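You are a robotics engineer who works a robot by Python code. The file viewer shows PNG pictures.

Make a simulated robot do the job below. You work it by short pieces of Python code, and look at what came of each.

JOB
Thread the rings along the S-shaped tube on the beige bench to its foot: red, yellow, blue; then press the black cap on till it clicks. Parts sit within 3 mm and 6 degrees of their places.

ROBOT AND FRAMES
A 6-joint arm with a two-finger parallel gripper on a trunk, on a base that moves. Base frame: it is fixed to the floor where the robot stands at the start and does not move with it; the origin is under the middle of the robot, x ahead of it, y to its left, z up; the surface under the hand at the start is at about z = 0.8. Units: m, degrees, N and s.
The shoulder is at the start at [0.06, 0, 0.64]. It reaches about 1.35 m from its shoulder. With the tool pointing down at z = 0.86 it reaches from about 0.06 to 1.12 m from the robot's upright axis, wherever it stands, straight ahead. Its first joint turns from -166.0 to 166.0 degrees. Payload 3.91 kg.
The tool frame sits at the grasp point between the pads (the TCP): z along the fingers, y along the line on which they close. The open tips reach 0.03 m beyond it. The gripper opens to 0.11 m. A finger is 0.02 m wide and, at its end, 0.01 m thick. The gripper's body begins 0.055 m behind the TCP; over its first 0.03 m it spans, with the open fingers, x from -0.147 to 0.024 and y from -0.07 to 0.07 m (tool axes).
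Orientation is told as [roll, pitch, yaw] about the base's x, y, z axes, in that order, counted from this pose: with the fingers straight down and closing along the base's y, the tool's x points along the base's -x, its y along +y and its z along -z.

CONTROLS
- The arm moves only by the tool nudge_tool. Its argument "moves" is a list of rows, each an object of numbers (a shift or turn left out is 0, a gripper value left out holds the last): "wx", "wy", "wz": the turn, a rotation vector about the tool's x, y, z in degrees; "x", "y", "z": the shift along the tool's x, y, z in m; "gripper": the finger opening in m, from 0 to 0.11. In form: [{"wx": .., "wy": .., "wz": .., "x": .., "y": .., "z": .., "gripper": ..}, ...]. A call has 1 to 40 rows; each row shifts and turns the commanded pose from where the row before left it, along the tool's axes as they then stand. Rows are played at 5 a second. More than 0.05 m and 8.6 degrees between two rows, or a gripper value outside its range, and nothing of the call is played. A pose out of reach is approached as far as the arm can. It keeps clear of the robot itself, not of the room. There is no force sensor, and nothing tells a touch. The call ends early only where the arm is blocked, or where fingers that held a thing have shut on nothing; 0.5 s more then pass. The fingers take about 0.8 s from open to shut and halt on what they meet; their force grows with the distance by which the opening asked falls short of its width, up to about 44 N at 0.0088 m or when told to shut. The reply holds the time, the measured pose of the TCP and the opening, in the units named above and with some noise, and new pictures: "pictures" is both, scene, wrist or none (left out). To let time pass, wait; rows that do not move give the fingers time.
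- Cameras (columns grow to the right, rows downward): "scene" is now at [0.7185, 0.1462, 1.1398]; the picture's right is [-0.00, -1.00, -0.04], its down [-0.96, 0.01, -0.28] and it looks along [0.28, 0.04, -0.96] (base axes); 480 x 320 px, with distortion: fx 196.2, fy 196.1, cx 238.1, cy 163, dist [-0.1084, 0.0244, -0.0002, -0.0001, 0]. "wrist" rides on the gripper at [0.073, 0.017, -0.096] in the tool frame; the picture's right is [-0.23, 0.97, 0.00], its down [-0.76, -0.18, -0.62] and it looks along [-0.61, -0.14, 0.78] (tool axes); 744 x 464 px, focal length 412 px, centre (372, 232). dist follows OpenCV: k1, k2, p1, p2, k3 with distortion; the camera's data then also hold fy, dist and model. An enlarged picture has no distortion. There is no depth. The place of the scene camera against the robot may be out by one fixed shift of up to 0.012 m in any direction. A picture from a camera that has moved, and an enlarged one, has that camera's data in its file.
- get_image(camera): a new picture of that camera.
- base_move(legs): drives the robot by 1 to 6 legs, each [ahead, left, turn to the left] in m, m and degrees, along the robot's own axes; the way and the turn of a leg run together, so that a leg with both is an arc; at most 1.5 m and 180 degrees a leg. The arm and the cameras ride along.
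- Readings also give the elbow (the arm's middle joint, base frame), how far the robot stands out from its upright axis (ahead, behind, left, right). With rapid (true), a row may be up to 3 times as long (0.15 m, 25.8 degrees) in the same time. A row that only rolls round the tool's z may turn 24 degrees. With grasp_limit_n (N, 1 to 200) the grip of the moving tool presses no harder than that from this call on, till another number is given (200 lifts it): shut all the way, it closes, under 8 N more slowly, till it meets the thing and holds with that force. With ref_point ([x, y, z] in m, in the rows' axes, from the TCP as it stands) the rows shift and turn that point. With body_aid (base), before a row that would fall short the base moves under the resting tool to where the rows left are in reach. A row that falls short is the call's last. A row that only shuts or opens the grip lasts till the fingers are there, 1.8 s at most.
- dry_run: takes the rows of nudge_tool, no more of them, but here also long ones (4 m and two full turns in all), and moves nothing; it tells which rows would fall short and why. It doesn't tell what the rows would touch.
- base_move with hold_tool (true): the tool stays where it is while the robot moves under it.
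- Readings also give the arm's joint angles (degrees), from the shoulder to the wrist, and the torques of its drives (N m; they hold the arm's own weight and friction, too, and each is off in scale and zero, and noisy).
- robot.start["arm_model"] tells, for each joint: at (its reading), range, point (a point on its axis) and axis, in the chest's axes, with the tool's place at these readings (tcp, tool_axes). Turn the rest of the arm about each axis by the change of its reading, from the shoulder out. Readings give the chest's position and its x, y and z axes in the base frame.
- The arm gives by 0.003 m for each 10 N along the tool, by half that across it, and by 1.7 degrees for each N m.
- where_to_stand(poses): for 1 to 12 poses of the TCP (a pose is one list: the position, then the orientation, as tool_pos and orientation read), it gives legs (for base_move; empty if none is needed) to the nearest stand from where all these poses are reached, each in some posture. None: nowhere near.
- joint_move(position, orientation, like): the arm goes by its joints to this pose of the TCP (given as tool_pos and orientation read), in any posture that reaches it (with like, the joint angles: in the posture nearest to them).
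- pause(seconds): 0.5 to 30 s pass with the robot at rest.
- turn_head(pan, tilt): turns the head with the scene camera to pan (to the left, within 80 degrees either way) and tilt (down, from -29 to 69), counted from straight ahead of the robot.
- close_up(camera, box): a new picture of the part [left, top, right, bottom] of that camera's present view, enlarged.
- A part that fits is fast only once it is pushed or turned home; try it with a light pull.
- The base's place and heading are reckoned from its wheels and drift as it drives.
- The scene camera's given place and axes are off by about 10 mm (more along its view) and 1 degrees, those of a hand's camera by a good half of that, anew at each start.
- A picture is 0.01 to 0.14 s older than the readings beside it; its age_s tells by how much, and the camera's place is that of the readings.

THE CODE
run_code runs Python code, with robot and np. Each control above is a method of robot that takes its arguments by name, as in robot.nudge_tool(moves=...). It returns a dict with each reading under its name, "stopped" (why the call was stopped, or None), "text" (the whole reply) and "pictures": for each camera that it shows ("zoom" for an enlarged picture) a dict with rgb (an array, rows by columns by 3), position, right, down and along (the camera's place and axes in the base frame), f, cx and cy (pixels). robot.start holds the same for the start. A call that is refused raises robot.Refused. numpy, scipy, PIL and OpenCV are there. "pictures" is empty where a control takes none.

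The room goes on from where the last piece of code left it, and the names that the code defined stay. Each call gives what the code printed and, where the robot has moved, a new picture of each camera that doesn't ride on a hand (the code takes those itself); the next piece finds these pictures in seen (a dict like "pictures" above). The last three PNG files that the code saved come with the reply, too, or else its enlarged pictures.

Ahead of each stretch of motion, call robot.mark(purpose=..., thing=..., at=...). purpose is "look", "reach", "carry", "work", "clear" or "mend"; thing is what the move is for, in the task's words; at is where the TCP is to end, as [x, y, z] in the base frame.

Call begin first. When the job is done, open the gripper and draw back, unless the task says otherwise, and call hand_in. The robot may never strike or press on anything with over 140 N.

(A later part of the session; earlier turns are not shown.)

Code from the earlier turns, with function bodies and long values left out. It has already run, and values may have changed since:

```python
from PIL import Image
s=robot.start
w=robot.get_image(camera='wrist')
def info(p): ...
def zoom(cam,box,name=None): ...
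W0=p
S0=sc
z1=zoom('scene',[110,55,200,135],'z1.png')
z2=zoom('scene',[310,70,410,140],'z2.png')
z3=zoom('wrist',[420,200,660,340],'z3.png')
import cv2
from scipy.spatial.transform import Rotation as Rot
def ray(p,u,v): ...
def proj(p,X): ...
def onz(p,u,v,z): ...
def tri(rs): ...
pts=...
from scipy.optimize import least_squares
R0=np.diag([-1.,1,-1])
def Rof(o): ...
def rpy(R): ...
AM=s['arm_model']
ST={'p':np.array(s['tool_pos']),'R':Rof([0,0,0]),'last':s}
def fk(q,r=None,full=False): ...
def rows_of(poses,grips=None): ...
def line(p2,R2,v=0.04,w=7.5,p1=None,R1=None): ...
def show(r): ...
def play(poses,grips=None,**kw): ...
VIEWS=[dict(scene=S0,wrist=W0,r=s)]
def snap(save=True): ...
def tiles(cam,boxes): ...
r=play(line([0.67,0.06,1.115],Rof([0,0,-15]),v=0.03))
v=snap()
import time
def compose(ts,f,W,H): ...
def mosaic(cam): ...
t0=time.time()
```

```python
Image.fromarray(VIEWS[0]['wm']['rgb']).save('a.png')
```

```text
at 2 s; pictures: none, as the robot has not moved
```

View /workdir/runs/start0/a.png

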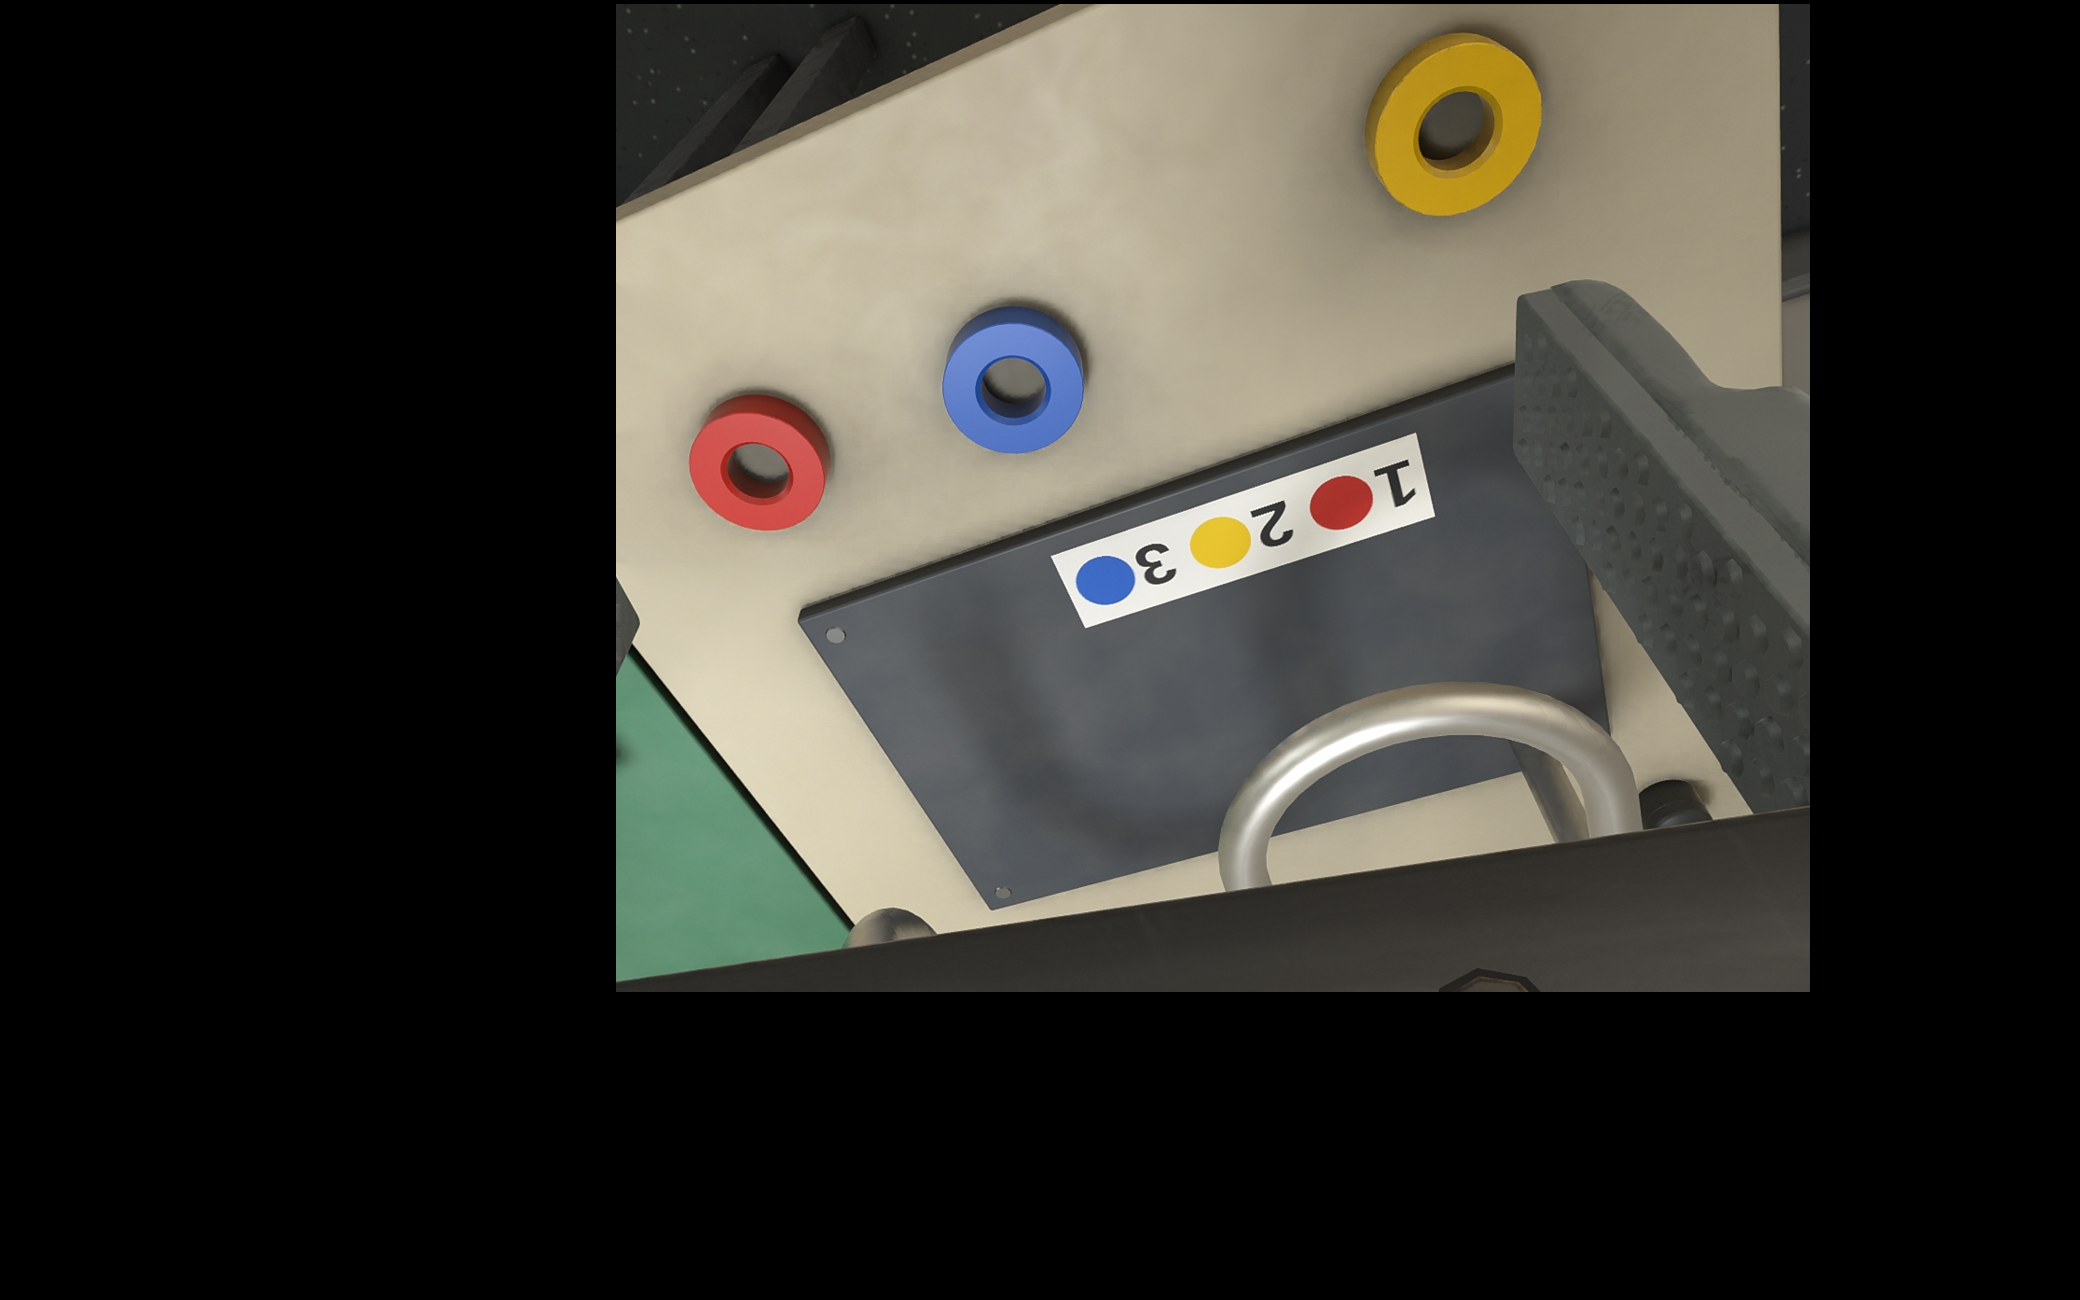

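```python
OBS={
(0,'sm'):dict(red=(1410,905),blue=(1170.5,932),yel=(805,1064),dr=(924,760),dy=(1025,743),db=(1126.5,726),l1=(1168.5,759.5),l2=(1152.5,681.5),l3=(860,812),s1=(1378,718),s2=(1283,397),s3=(773,820),tip=(1617.5,431),w1=(1689,568),w2=(1723.5,590),w3=(1746,639.5),t1=(1703,1101)),
(0,'wm'):dict(red=(757,472),blue=(1013,390),yel=(1458,131),dr=(1341,502.5),dy=(1220,542.5),db=(1105.5,580),l1=(1051,556),l2=(1085.5,628),l3=(1416,433),l4=(1435,516),s1=(835.5,635.5),s2=(1003,893)),
(1,'sm'):dict(red=(1207,1103),blue=(970,1204),dr=(680,1072),dy=(785.5,1022.5),db=(889,974.5),l1=(939,1002),l2=(907.5,917),l3=(619.5,1152.5),s1=(1142.5,898.5),s2=(987,565.5),tip=(1052,886),w1=(1390,687),w2=(1427.5,704),w3=(1458,751),w4=(1651.5,1060),w5=(1692,1123.5),w6=(1691,1174),w7=(1783,538),w8=(1819,581),w9=(1532,869),w10=(1567,924),t1=(1537,1221),s4=(446,797)),
(1,'wm'):dict(red=(926.5,217.5),dr=(1638,70.5),dy=(1487.5,170.5),db=(1351.5,261.5),l1=(1280.5,245),l2=(1336,334),l4=(1767,56),s1=(1048.5,414.5),s2=(1290,707),s4=(2007,336),tip=(1183,792),w1=(844,699),w2=(804.5,692),w3=(764,657),w4=(496.5,426),w5=(438.5,376),w6=(424,328),w9=(663.5,570),w10=(615.5,529),t1=(508,158)),
}
GROUPS=[['dr','dy','db','l1','l2','l3','l4'],['s1','s2','s3','s4'],['red','blue','yel'],['w%d'%i for i in range(1,11)]]
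def camR(p):
    M=np.stack([p['right'],p['down'],p['along']],1);u,_,vt=np.linalg.svd(M);return u@vt
def corr(p,e,shift=np.zeros(3),pe=None,tcp=None,fs=0):
    R=camR(p);pos=np.array(p['position'])+R@e[:3]+shift;R=R@Rot.from_rotvec(e[3:6]).as_matrix()
    if pe is not None:
        Q=Rot.from_rotvec(pe[3:]).as_matrix();pos=tcp+Q@(pos-tcp)+pe[:3];R=Q@R
    q=dict(p);q.update(position=pos,right=R[:,0],down=R[:,1],along=R[:,2],f=p['f']*(1+fs));return q
def intool(p,r):
    R=Rof(r['orientation']);q=dict(p);q.update(position=R.T@(np.array(p['position'])-np.array(r['tool_pos'])),**{k:R.T@np.array(p[k]) for k in('right','down','along')});return q
for v in VIEWS: print(intool(v['scene'],v['r'])['position'],intool(v['wrist'],v['r'])['position'])
WT=intool(VIEWS[1]['wm'],VIEWS[1]['r'])
for u,vv,y in [(573,499,-.055),(641,624,-.055),(1517,295,.055),(1513,452,.055)]:
    o,d=ray(WT,u,vv);print(o+d*(y-o[1])/d[1],o+d*(0.03-o[2])/d[2])
def ba():
    names=sorted({n for o in OBS.values() for n in o if sum(n in oo for oo in OBS.values())>1})
    X0=np.array([tri([ray(VIEWS[i][c],*o[n]) for (i,c),o in OBS.items() if n in o])[0] for n in names])
    vs=sorted({i for i,c in OBS})
    def unpack(x):
        return x[:6],x[6:12],x[12:15],dict(zip(vs,x[15:15+6*len(vs)].reshape(-1,6))),dict(zip(names,x[15+6*len(vs):].reshape(-1,3)))
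    def res(x,det=False):
        es,ew,sh,pe,X=unpack(x);r=[];D={}
        for (i,c),o in OBS.items():
            q=corr(VIEWS[i][c],es if c=='sm' else ew,sh if c=='sm' else np.zeros(3),pe[i],np.array(VIEWS[i]['r']['tool_pos']))
            ns=[n for n in o if n in X];e=proj(q,np.array([X[n] for n in ns]))-np.array([o[n] for n in ns]);r.append(e.ravel()/0.8);D[i,c]=(q,dict(zip(ns,np.round(np.linalg.norm(e,axis=1),1).tolist())))
        r+= [es[:3]/.008,es[3:]/np.radians(.8),ew[:3]/.004,ew[3:]/np.radians(.5),sh/.006]
        for i in vs: r+=[pe[i][:3]/.0003,pe[i][3:]/np.radians(.06)]
        for g in GROUPS:
            z=np.array([X[n][2] for n in g if n in X]);r.append((z-z.mean())/.0003)
        return D if det else np.concatenate(r)
    sol=least_squares(res,np.concatenate([np.zeros(15+6*len(vs)),X0.ravel()]),x_scale=1e-3,loss='soft_l1',f_scale=2)
    sd=np.sqrt(np.diag(np.linalg.inv(sol.jac.T@sol.jac)))
    return unpack(sol.x),unpack(sd),res(sol.x,True)
(ES,EW,SH,PE,X),SD,D=ba()
print('ES',ES[:3]*1e3,np.degrees(ES[3:]),'EW',EW[:3]*1e3,np.degrees(EW[3:]),SH*1e3)
for n in X: print(n,X[n],np.round(SD[4][n]*1e3,1))
for k in D: print(k,D[k][1])
```

```text
[-0.1417  0.0056 -0.0248] [ 0.0733  0.0175 -0.0957]
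[-0.1419  0.0046 -0.025 ] [ 0.0727  0.0165 -0.0961]
[ 0.015  -0.055   0.0241] [ 0.0122 -0.0585  0.03  ]
[-0.0041 -0.055   0.0236] [-0.0082 -0.0588  0.03  ]
[0.0161 0.055  0.0221] [0.0123 0.0576 0.03  ]
[-0.0031  0.055   0.0221] [-0.0081  0.0576  0.03  ]
ES [-2.5847  6.9083 -6.6673] [-1.0229 -0.4448  0.0321] EW [0.3348 2.8818 3.8934] [ 0.2434  0.0395 -0.2099] [-5.8225 -7.5962  2.4907]
blue [0.6867 0.105  0.8195] [3.9 3.6 5.5]
db [0.7812 0.1215 0.8144] [4.6 4.  5.6]
dr [0.7653 0.2199 0.8144] [4.7 4.5 5.6]
dy [0.7732 0.1707 0.8144] [4.7 4.2 5.6]
l1 [0.7644 0.1019 0.8144] [4.4 3.8 5.6]
l2 [0.8036 0.1082 0.8145] [4.7 4.  5.6]
l3 [0.7404 0.2496 0.8145] [4.7 4.7 5.6]
l4 [0.7798 0.2561 0.8145] [5.  4.8 5.6]
red [0.6983 0.0005 0.8194] [3.7 3.1 5.5]
s1 [0.7837 0.0018 0.814 ] [4.3 3.4 5.6]
s2 [0.9653 0.0311 0.8139] [6.  4.3 5.6]
s4 [0.9185 0.3215 0.8138] [6.3 5.8 5.6]
t1 [ 0.619  -0.1179  0.8027] [2.9 2.6 5.8]
tip [0.7955 0.0312 1.0165] [4.4 3.5 4.6]
w1 [ 0.8409 -0.1232  0.8522] [4.7 3.5 5.4]
w10 [ 0.7331 -0.1513  0.8521] [3.7 3.  5.4]
w2 [ 0.8299 -0.1352  0.8522] [4.6 3.4 5.4]
w3 [ 0.8075 -0.1391  0.8521] [4.4 3.3 5.4]
w4 [ 0.6815 -0.1594  0.8522] [3.3 2.8 5.4]
w5 [ 0.6588 -0.1633  0.852 ] [3.2 2.7 5.4]
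w6 [ 0.6444 -0.155   0.852 ] [3.1 2.7 5.4]
w9 [ 0.7557 -0.1475  0.8521] [3.9 3.1 5.4]
yel [0.6318 0.2643 0.8196] [4.1 4.6 5.5]
(0, 'sm') {'red': 0.6, 'blue': 0.4, 'yel': 0.6, 'dr': 0.1, 'dy': 0.2, 'db': 0.1, 'l1': 0.5, 'l2': 0.2, 'l3': 0.3, 's1': 0.5, 's2': 0.3, 'tip': 0.4, 'w1': 0.3, 'w2': 0.5, 'w3': 0.4, 't1': 0.9}
(0, 'wm') {'red': 0.9, 'blue': 0.2, 'yel': 0.4, 'dr': 0.6, 'dy': 0.5, 'db': 0.4, 'l1': 0.3, 'l2': 0.4, 'l3': 0.3, 'l4': 0.5, 's1': 0.2, 's2': 0.2}
(1, 'sm') {'red': 0.4, 'blue': 0.1, 'dr': 0.1, 'dy': 0.3, 'db': 0.2, 'l1': 0.2, 'l2': 0.6, 'l3': 0.0, 's1': 0.7, 's2': 0.3, 'tip': 0.2, 'w1': 0.6, 'w2': 0.9, 'w3': 0.2, 'w4': 0.2, 'w5': 0.3, 'w6': 0.6, 'w9': 0.1, 'w10': 0.1, 't1': 0.1, 's4': 1.2}
(1, 'wm') {'red': 0.4, 'dr': 0.5, 'dy': 0.3, 'db': 0.2, 'l1': 0.2, 'l2': 0.6, 'l4': 0.3, 's1': 0.1, 's2': 0.3, 's4': 0.9, 'tip': 0.6, 'w1': 0.3, 'w2': 0.7, 'w3': 0.4, 'w4': 0.3, 'w5': 0.3, 'w6': 0.7, 'w9': 0.1, 'w10': 0.1, 't1': 0.7}
at 2 s; pictures: none, as the robot has not moved
```

```python
robot.mark(purpose='look',thing='the fingers and the red ring',at=ST['p'].tolist())
r=robot.turn_head(pan=0,tilt=50);ST['last']=r;print(r['text'])
v=snap(False);print(info(intool(v['scene'],r)))
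v['sm']=mosaic('scene');Image.fromarray(v['sm']['rgb']).resize((1400,933),Image.LANCZOS).save('a.png')
```

```text
time_s: 3.1
tool_pos: [0.6675, 0.0597, 1.1152]
orientation: [-0.1, 0.1, -15.0]
grip_width: 0.1101
joint angles: [-5.7, 2.0, 0.0, 83.3, -0.1, 94.7, 20.8]
joint torques: [0.95, -30.68, 0.07, -20.2, 0.16, 0.0, 0.03]
elbow: [0.1249, 0.0062, 1.2332]
robot x, y, heading: [0.0013, -0.0029, 0.2]
stands out: [0.783, 0.305, 0.305, 0.305]
chest position: [0.0622, 0.0014, 0.6395]
chest axes: [[1.0, 0.0, -0.0032], [0.0, 1.0, -0.0002], [0.0032, 0.0002, 1.0]]
head pan, tilt: [0.8, 29.5]
cut short: leg 1
{'position': [-0.0498, 0.003, -0.0153], 'right': [0.0008, -0.9999, 0.0135], 'down': [0.87, -0.006, -0.493], 'along': [0.493, 0.0122, 0.8699], 'f': 196.2, 'cx': 238.1, 'cy': 163.0, 'fy': 196.1, 'dist': [-0.1084, 0.0244, -0.0002, -0.0001, 0.0], 'model': 'radial', 'age_s': 0.085}
at 3 s; pictures: scene, a.png
```

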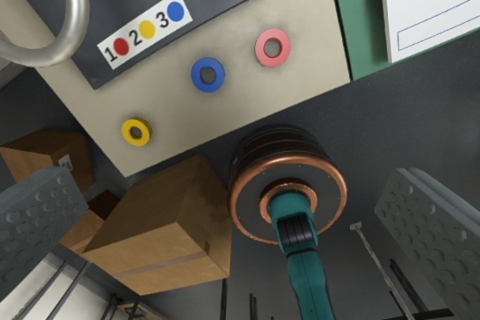

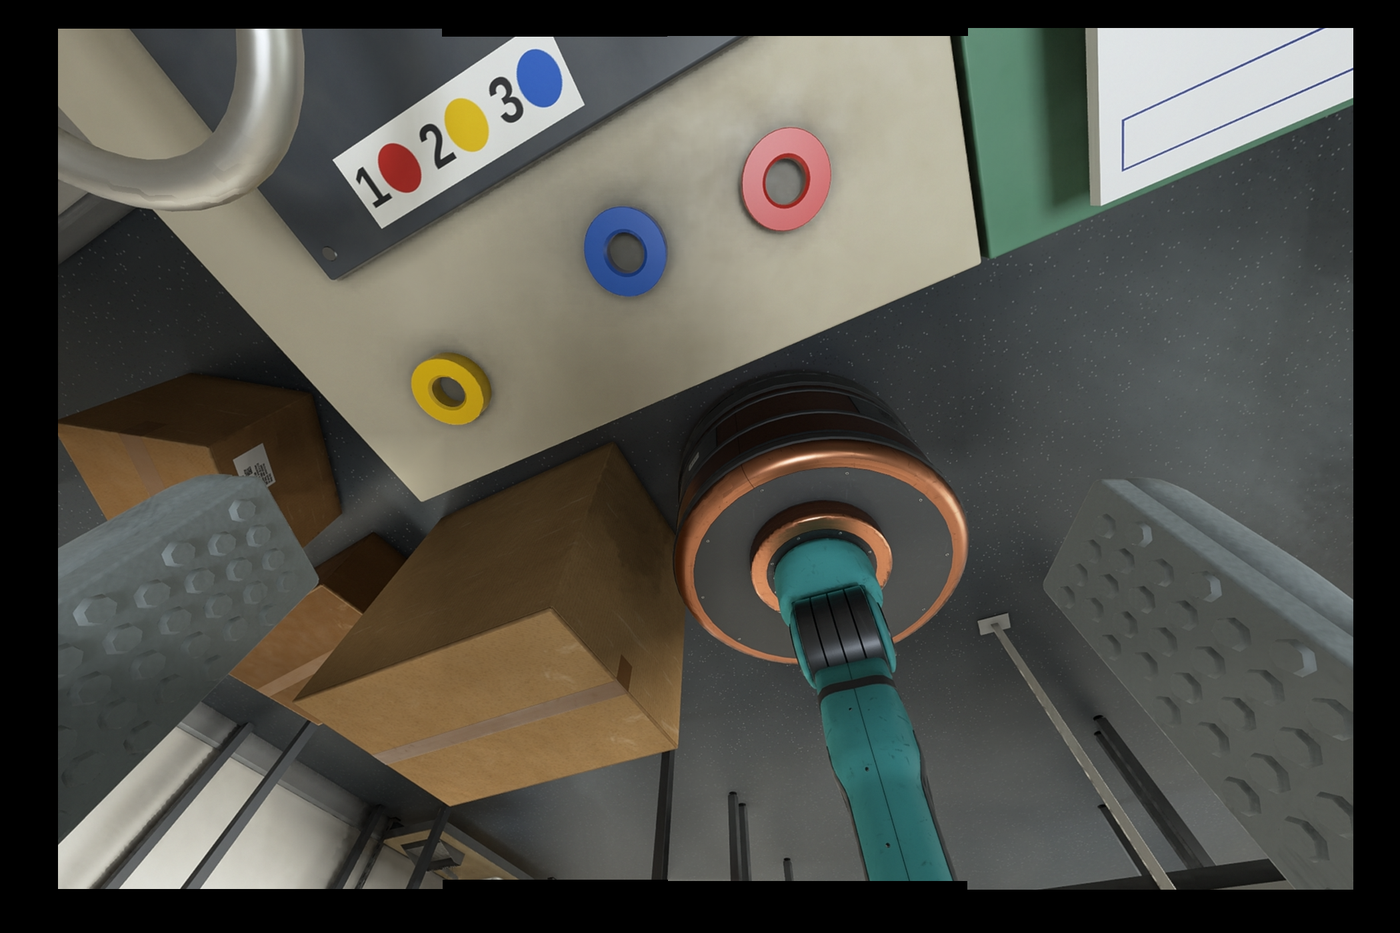

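```python
Image.fromarray(VIEWS[2]['sm']['rgb']).save('a.png')
```

```text
at 3 s; pictures: none, as the robot has not moved
```

View /workdir/runs/start0/a.png

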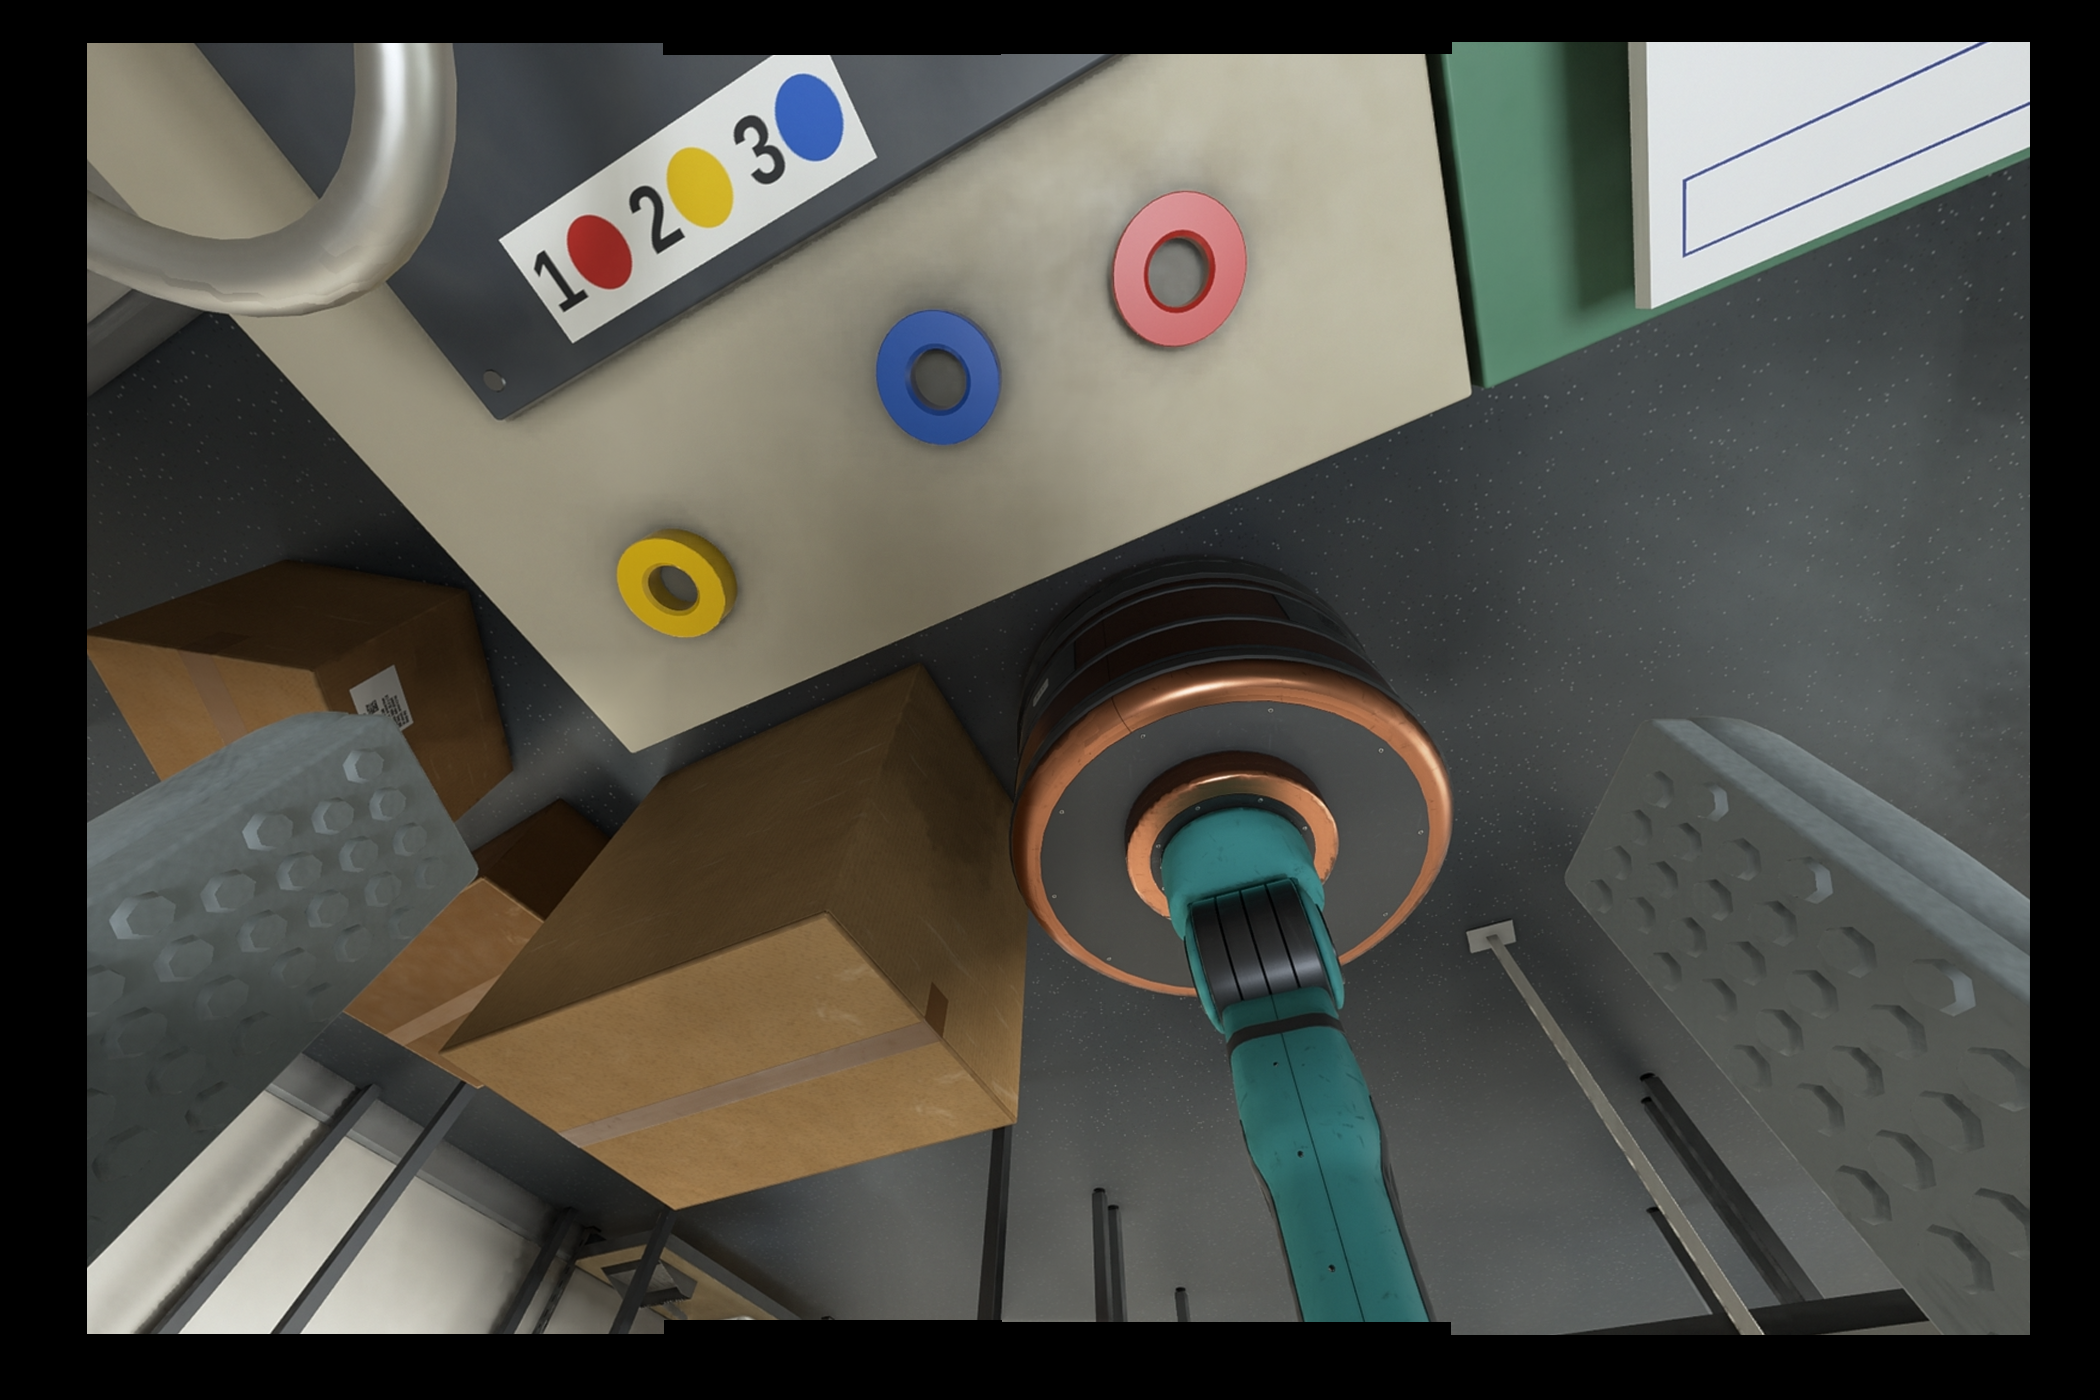

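```python
OBS[(2,'sm')]=dict(red=(1179.5,271.5),blue=(937.5,379.5),yel=(671,588),dr=(600,253),dy=(700.5,188.5),db=(809.5,118.5),l1=(877,157),l3=(573,343),l4=(499,240),s3=(493,381),w4=(1684.5,181),w5=(1684,256),w6=(1651,308),t1=(1471,393))
for v in VIEWS: print(info(intool(v['wrist'],v['r'])), v['wrist']['position'])
def wrist_in_tool():
    L=[intool(v['wrist'],v['r']) for v in VIEWS if v.get('ok',True)]
    return np.mean([l['position'] for l in L]+[[.073,.0171,-.096]]*3,0),Rot.from_matrix([camR(l) for l in L]).mean().as_matrix()
WP,WR=wrist_in_tool();print(WP,WR)
def toolpose(v):
    R=camR(v['wrist'])@WR.T;return np.array(v['wrist']['position'])-R@WP,R
FING={(1,'wm'):[((573,498),(1,-1)),((641,624),(-1,-1)),((1517,295),(1,1)),((1513,453),(-1,1))],
(2,'sm'):[((397,722),(-1,1)),((481,872),(1,1)),((1645,717),(-1,-1)),((1563,880),(1,-1))]}
def ba():
    names=sorted({n for o in OBS.values() for n in o if sum(n in oo for oo in OBS.values())>1})
    X0=np.array([tri([ray(VIEWS[i][c],*o[n]) for (i,c),o in OBS.items() if n in o])[0] for n in names])
    vs=sorted({i for i,c in OBS});TP={i:toolpose(VIEWS[i]) for i in vs}
    def unpack(x):
        return x[:6],x[6:12],x[12:21],dict(zip(vs,x[21:21+6*len(vs)].reshape(-1,6))),dict(zip(names,x[21+6*len(vs):].reshape(-1,3)))
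    def res(x,det=False):
        es,ew,sh,pe,X=unpack(x);r=[];D={}
        for (i,c),o in OBS.items():
            s_=(sh[:3]+TP[i][1]@sh[3:6]) if c=='sm' else np.zeros(3)
            q=corr(VIEWS[i][c],es if c=='sm' else ew,s_,pe[i],TP[i][0])
            ns=[n for n in o if n in X];e=proj(q,np.array([X[n] for n in ns]))-np.array([o[n] for n in ns]);r.append(e.ravel()/0.7);D[i,c]=(q,dict(zip(ns,np.round(np.linalg.norm(e,axis=1),1).tolist())))
            if (i,c) in FING:
                q=corr(VIEWS[i][c],es if c=='sm' else ew,s_)
                P=np.array([[a*(.01+sh[6]),b*(.055+sh[7]),.03+sh[8]] for _,(a,b) in FING[i,c]])@TP[i][1].T+TP[i][0]
                e=proj(q,P)-np.array([u for u,_ in FING[i,c]]);r.append(e.ravel()/2.5);D[i,c][1]['fing']=np.round(e,1).tolist()
        r+= [es[:3]/.008,es[3:]/np.radians(.8),ew[:3]/.004,ew[3:]/np.radians(.5),sh[:6]/.006,sh[6:]/.0007]
        for i in vs: r+=[pe[i][:3]/.0002,pe[i][3:]/np.radians(.03)]
        for g in GROUPS:
            z=np.array([X[n][2] for n in g if n in X]);r.append((z-z.mean())/.0003)
        return D if det else np.concatenate(r)
    sol=least_squares(res,np.concatenate([np.zeros(21+6*len(vs)),X0.ravel()]),x_scale=1e-3,loss='soft_l1',f_scale=2)
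    sd=np.sqrt(np.diag(np.linalg.inv(sol.jac.T@sol.jac)))
    return unpack(sol.x),unpack(sd),res(sol.x,True)
def doba(full=True):
    global ES,EW,SH,PE,X,SD,D
    (ES,EW,SH,PE,X),SD,D=ba()
    print('ES',ES[:3]*1e3,np.degrees(ES[3:]),'EW',EW[:3]*1e3,np.degrees(EW[3:]),SH*1e3)
    for n in X:
        if full or n in('red','blue','yel','tip','s1','s2','s4','dy','t1'): print(n,X[n],np.round(SD[4][n]*1e3,1))
    for k in D: print(k,D[k][1])
def cam(v,p,scene=None):
    if isinstance(p,str): scene=p in('sm','scene');p=v[p]
    return corr(p,ES,SH[:3]+toolpose(v)[1]@SH[3:6]) if scene else corr(p,EW)
doba()
```

```text
{'position': [0.0733, 0.0175, -0.0957], 'right': [-0.2281, 0.9736, 0.0005], 'down': [-0.7618, -0.1782, -0.6227], 'along': [-0.6063, -0.1425, 0.7824], 'f': 411.9, 'cx': 372.0, 'cy': 232.0, 'age_s': 0.111} [0.5037 0.1581 1.211 ]
{'position': [0.0727, 0.0165, -0.0961], 'right': [-0.2277, 0.9737, -0.0005], 'down': [-0.7614, -0.1784, -0.6233], 'along': [-0.607, -0.1416, 0.7819], 'f': 411.9, 'cx': 372.0, 'cy': 232.0, 'age_s': 0.104} [0.6022 0.0956 1.2115]
{'position': [0.0709, 0.0177, -0.0965], 'right': [-0.2269, 0.9739, 0.0017], 'down': [-0.7615, -0.1764, -0.6237], 'along': [-0.6072, -0.1427, 0.7817], 'f': 411.9, 'cx': 372.0, 'cy': 232.0, 'age_s': 0.093} [0.6038 0.0953 1.2118]
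[ 0.0726  0.0172 -0.0961] [[-0.2276 -0.7616 -0.6068]
 [ 0.9738 -0.1776 -0.1423]
 [ 0.0006 -0.6233  0.782 ]]
ES [-1.0808  6.1024 -4.0983] [-1.0735 -0.3603  0.2216] EW [0.7305 1.2166 7.7664] [ 0.1384 -0.1234 -0.0541] [-5.6869 -7.8443  0.5351 -1.0224  0.7346 -0.3957 -0.451   0.2399 -0.1021]
blue [0.689  0.1039 0.8148] [0.7 0.3 1.2]
db [0.7837 0.1201 0.8099] [0.9 0.3 1.2]
dr [0.768  0.2188 0.8099] [0.9 0.5 1.2]
dy [0.7758 0.1694 0.8099] [0.9 0.4 1.2]
l1 [0.7667 0.1005 0.8099] [0.8 0.3 1.2]
l2 [0.8061 0.1066 0.81  ] [1.  0.3 1.2]
l3 [0.7431 0.2486 0.81  ] [0.8 0.6 1.2]
l4 [0.7826 0.2549 0.8101] [0.9 0.7 1.2]
red [ 0.7002 -0.0011  0.8146] [0.7 0.4 1.2]
s1 [0.7858 0.0001 0.8097] [0.9 0.4 1.3]
s2 [0.9678 0.0288 0.8097] [1.6 0.5 1.4]
s3 [0.7396 0.2913 0.8097] [0.8 0.9 1.4]
s4 [0.9218 0.3199 0.8094] [1.5 1.  1.3]
t1 [ 0.6202 -0.1196  0.7981] [0.7 0.8 1.5]
tip [0.7979 0.0295 1.0123] [0.6 0.3 0.9]
w1 [ 0.8428 -0.1257  0.8475] [1.  0.9 1.2]
w10 [ 0.7345 -0.1535  0.8475] [0.7 0.9 1.2]
w2 [ 0.8318 -0.1377  0.8476] [1.  0.9 1.2]
w3 [ 0.8092 -0.1415  0.8475] [0.9 0.9 1.2]
w4 [ 0.6826 -0.1615  0.8476] [0.6 0.9 1.2]
w5 [ 0.6598 -0.1653  0.8474] [0.6 0.9 1.2]
w6 [ 0.6455 -0.1569  0.8474] [0.6 0.9 1.2]
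w9 [ 0.7572 -0.1497  0.8475] [0.8 0.9 1.2]
yel [0.6347 0.2639 0.8147] [0.6 0.7 1.2]
(0, 'sm') {'red': 0.6, 'blue': 0.6, 'yel': 1.1, 'dr': 0.2, 'dy': 0.2, 'db': 0.1, 'l1': 0.6, 'l2': 0.2, 'l3': 0.1, 's1': 0.5, 's2': 0.3, 's3': 0.5, 'tip': 0.8, 'w1': 0.2, 'w2': 0.5, 'w3': 0.6, 't1': 1.2}
(0, 'wm') {'red': 1.0, 'blue': 0.1, 'yel': 0.1, 'dr': 0.5, 'dy': 0.5, 'db': 0.4, 'l1': 0.3, 'l2': 0.4, 'l3': 0.4, 'l4': 0.4, 's1': 0.1, 's2': 0.5}
(1, 'sm') {'red': 0.4, 'blue': 0.3, 'dr': 0.2, 'dy': 0.4, 'db': 0.2, 'l1': 0.1, 'l2': 0.5, 'l3': 0.2, 's1': 0.5, 's2': 0.3, 'tip': 0.3, 'w1': 0.6, 'w2': 0.9, 'w3': 0.1, 'w4': 0.3, 'w5': 0.6, 'w6': 0.7, 'w9': 0.1, 'w10': 0.1, 't1': 0.2, 's4': 1.4}
(1, 'wm') {'red': 0.5, 'dr': 0.3, 'dy': 0.3, 'db': 0.1, 'l1': 0.2, 'l2': 0.5, 'l4': 0.2, 's1': 0.1, 's2': 0.2, 's4': 1.0, 'tip': 1.3, 'w1': 0.6, 'w2': 1.0, 'w3': 0.6, 'w4': 0.5, 'w5': 0.2, 'w6': 1.0, 'w9': 0.1, 'w10': 0.1, 't1': 0.3, 'fing': [[1.2, -0.7], [2.0, -4.0], [-1.7, 0.6], [-1.2, -3.0]]}
(2, 'sm') {'red': 1.1, 'blue': 0.7, 'yel': 1.5, 'dr': 0.2, 'dy': 0.1, 'db': 0.1, 'l1': 0.2, 'l3': 0.5, 'l4': 0.5, 's3': 0.5, 'w4': 0.9, 'w5': 0.7, 'w6': 0.4, 't1': 0.9, 'fing': [[-4.3, -5.8], [1.4, 0.7], [0.7, 2.8], [1.8, 0.7]]}
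at 3 s; pictures: none, as the robot has not moved
```

```python
from scipy.ndimage import map_coordinates, gaussian_filter
# params: tipx,tipy,tipz,h,psi,r1,L1,Ra,L2,Rb,L3,r2,rho
def tube_segs(T):
    tx,ty,tz,h,psi,r1,L1,Ra,L2,Rb,L3,r2,rho=T
    return [tz-h-r1,r1*np.pi/2,L1,Ra*np.pi,L2,Rb*np.pi,L3,r2*np.pi/2,h-r2-0.81]
def tube_u(T,u):
    tx,ty,tz,h,psi,r1,L1,Ra,L2,Rb,L3,r2,rho=T
    k=int(min(max(np.floor(u),0),8));f=u-k;a=f*np.pi/2;b=f*np.pi
    xa=r1+L1;xb=xa-L2;xc=xb+L3;Y=2*Ra+2*Rb
    p,t=[((0,0,tz-f*(tz-h-r1)),(0,0,-1)),((r1-r1*np.cos(a),0,h+r1-r1*np.sin(a)),(np.sin(a),0,-np.cos(a))),((r1+f*L1,0,h),(1,0,0)),
     ((xa+Ra*np.sin(b),Ra-Ra*np.cos(b),h),(np.cos(b),np.sin(b),0)),((xa-f*L2,2*Ra,h),(-1,0,0)),
     ((xb-Rb*np.sin(b),2*Ra+Rb-Rb*np.cos(b),h),(-np.cos(b),np.sin(b),0)),((xb+f*L3,Y,h),(1,0,0)),
     ((xc+r2*np.sin(a),Y,h-r2+r2*np.cos(a)),(np.cos(a),0,-np.sin(a))),((xc+r2,Y,h-r2-f*(h-r2-.81)),(0,0,-1))][k]
    c,s_=np.cos(psi),np.sin(psi);M=np.array([[c,-s_,0],[s_,c,0],[0,0,1]])
    return M@np.array(p)+[tx,ty,0],M@np.array(t,float)
US=np.concatenate([k+(np.arange(n)+.5)/n for k,n in enumerate([6,10,10,30,6,30,12,10,12])])
def sil(T,q,us=US):
    PT=[tube_u(T,u) for u in us];P=np.array([a for a,b in PT]);Tn=np.array([b for a,b in PT])
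    d=P-q['position'];d-=Tn*np.sum(d*Tn,1)[:,None];L=np.linalg.norm(d,axis=1)[:,None];d/=L;n=np.cross(Tn,d)
    sa=np.clip(T[-1]/L,0,.99);ca=np.sqrt(1-sa**2);out=[]
    for sg in(1,-1):
        N=sg*n*ca-d*sa;E=P+T[-1]*N;e=proj(q,E);tt=proj(q,E+Tn*1e-4)-e;tt/=np.linalg.norm(tt,axis=1)[:,None]
        nn=np.stack([-tt[:,1],tt[:,0]],1);nn*=np.sign(np.sum(nn*(proj(q,E+N*1e-4)-e),1))[:,None];out.append((e,nn))
    return np.concatenate([o[0] for o in out]),np.concatenate([o[1] for o in out])
def edges(img,e,n,rng,thr=3):
    ss=np.arange(-rng-1,rng+1.01,.25);P=e[:,None,:]+ss[None,:,None]*n[:,None,:]
    V=np.stack([map_coordinates(img[...,c],[P[...,1],P[...,0]],order=1) for c in range(3)],-1)
    g=np.linalg.norm(V[:,8:]-V[:,:-8],axis=2)/2;k=g.argmax(1);s2=ss[4:-4]
    ok=(g.max(1)>thr)&(k>0)&(k<len(s2)-1)&(V.sum(2).min(1)>3)
    return e+s2[k][:,None]*n,ok
def overlay(q,pts,name,box=None,scale=1):
    im=q['rgb'].copy();o=np.zeros(2)
    if box is not None: im=im[box[1]:box[3],box[0]:box[2]];o=np.array(box[:2])
    im=cv2.resize(im,None,fx=scale,fy=scale,interpolation=cv2.INTER_CUBIC if scale>=1 else cv2.INTER_AREA)
    for p in pts:
        p=(p-o+.5)*scale-.5
        if np.all(np.abs(p)<1e4): cv2.circle(im,(int(round(p[0]*8)),int(round(p[1]*8))),10,(0,255,0),-1,cv2.LINE_AA,3)
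    if name: Image.fromarray(im).save(name)
    return im
q0=D[0,'sm'][0];q1=D[1,'sm'][0]
# rough centre points by eye
CP={(0,'sm'):[(1570,480),(1490,523),(1420,480),(1385,375),(1340,275),(1200,219),(1060,270),(1013,360),(1027,470),(1030,570),(960,672),(830,708),(700,655),(664,540),(663,430),(685,378),(740,435),(795,510)],
(1,'sm'):[(1020,790),(960,660),(905,560),(785,513),(640,570),(567,710),(595,860),(605,1010),(510,1170),(340,1245),(200,1140),(172,930),(200,835),(290,802),(400,815),(490,824)],
(1,'wm'):[(1178,730),(1280,760),(1450,846),(1660,755),(1720,275),(1880,165),(2020,145),(1950,350),(2050,415)]}
UD=np.linspace(0,9,1200)
def rc(x):
    T=np.r_[X['tip'],x,0.008];P=np.array([tube_u(T,u)[0] for u in UD]);r=[]
    for k,pp in CP.items():
        e=proj(D[k][0],P)
        for p in pp:
            j=min(np.linalg.norm(e-p,axis=1).argmin(),len(e)-2);t=e[j+1]-e[j];t/=np.linalg.norm(t);r.append(t[0]*(p[1]-e[j][1])-t[1]*(p[0]-e[j][0]))
    return np.array(r)
sol=least_squares(rc,[0.95,np.radians(9),.03,.06,.06,.04,.06,.07,.03],x_scale=.01);print(sol.x,np.abs(sol.fun).max())
TB=np.r_[X['tip'],sol.x,0.008]
def fit_tube(keys):
    global TB
    IM={k:gaussian_filter(D[k][0]['rgb'].astype(np.float32),(.7,.7,0)) for k in keys}
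    for rng in (7,4,3):
        M={}
        for k in keys:
            e,n=sil(TB,D[k][0]);M[k]=edges(IM[k],e,n,rng)
        def rr(T):
            r=[]
            for k in keys:
                e,n=sil(T,D[k][0]);r.append(np.sum((e-M[k][0])*n,1)[M[k][1]])
            return np.concatenate(r+[[(T[2]-X['tip'][2])/1e-4]])
        sol=least_squares(rr,TB,x_scale=.001,loss='cauchy',f_scale=.8);TB=sol.x
    print(np.round(TB*1000,2),np.degrees(TB[4]),len(sol.fun),np.median(np.abs(sol.fun)))
fit_tube(list(D))
overlay(q1,sil(TB,q1)[0],'a.png',[100,450,1200,1320]);overlay(q0,sil(TB,q0)[0],'b.png',[600,150,1700,800])
print([tube_u(TB,u)[0] for u in range(10)])
for n,a,b in [('OD',(1111.5,932),(1230,932)),('cham',(1139.5,931),(1202,931)),('ID',(1143.5,930),(1196.5,930))]:
    print(n,np.linalg.norm(onz(q0,*a,.8147)-onz(q0,*b,.8147)))
```

```text
[0.9441 0.1585 0.0416 0.0491 0.0599 0.0406 0.0601 0.052  0.0382] 5.904069720380616
[ 798.19   29.47 1012.26  944.45  158.51   39.92   50.12   60.13   39.76   59.95   49.97   40.22    7.97] 9.08217964560193 739 0.4516383417312151
[array([0.7982, 0.0295, 1.0123]), array([0.7982, 0.0295, 0.9844]), array([0.8376, 0.0358, 0.9444]), array([0.8871, 0.0437, 0.9444]), array([0.8681, 0.1624, 0.9444]), array([0.8288, 0.1562, 0.9444]), array([0.8099, 0.2746, 0.9444]), array([0.8593, 0.2824, 0.9444]), array([0.899 , 0.2888, 0.9042]), array([0.899 , 0.2888, 0.81  ])]
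OD 0.0521042890548518
cham 0.027490428090719218
ID 0.023322440748371077
at 3 s; pictures: a.png, b.png
```

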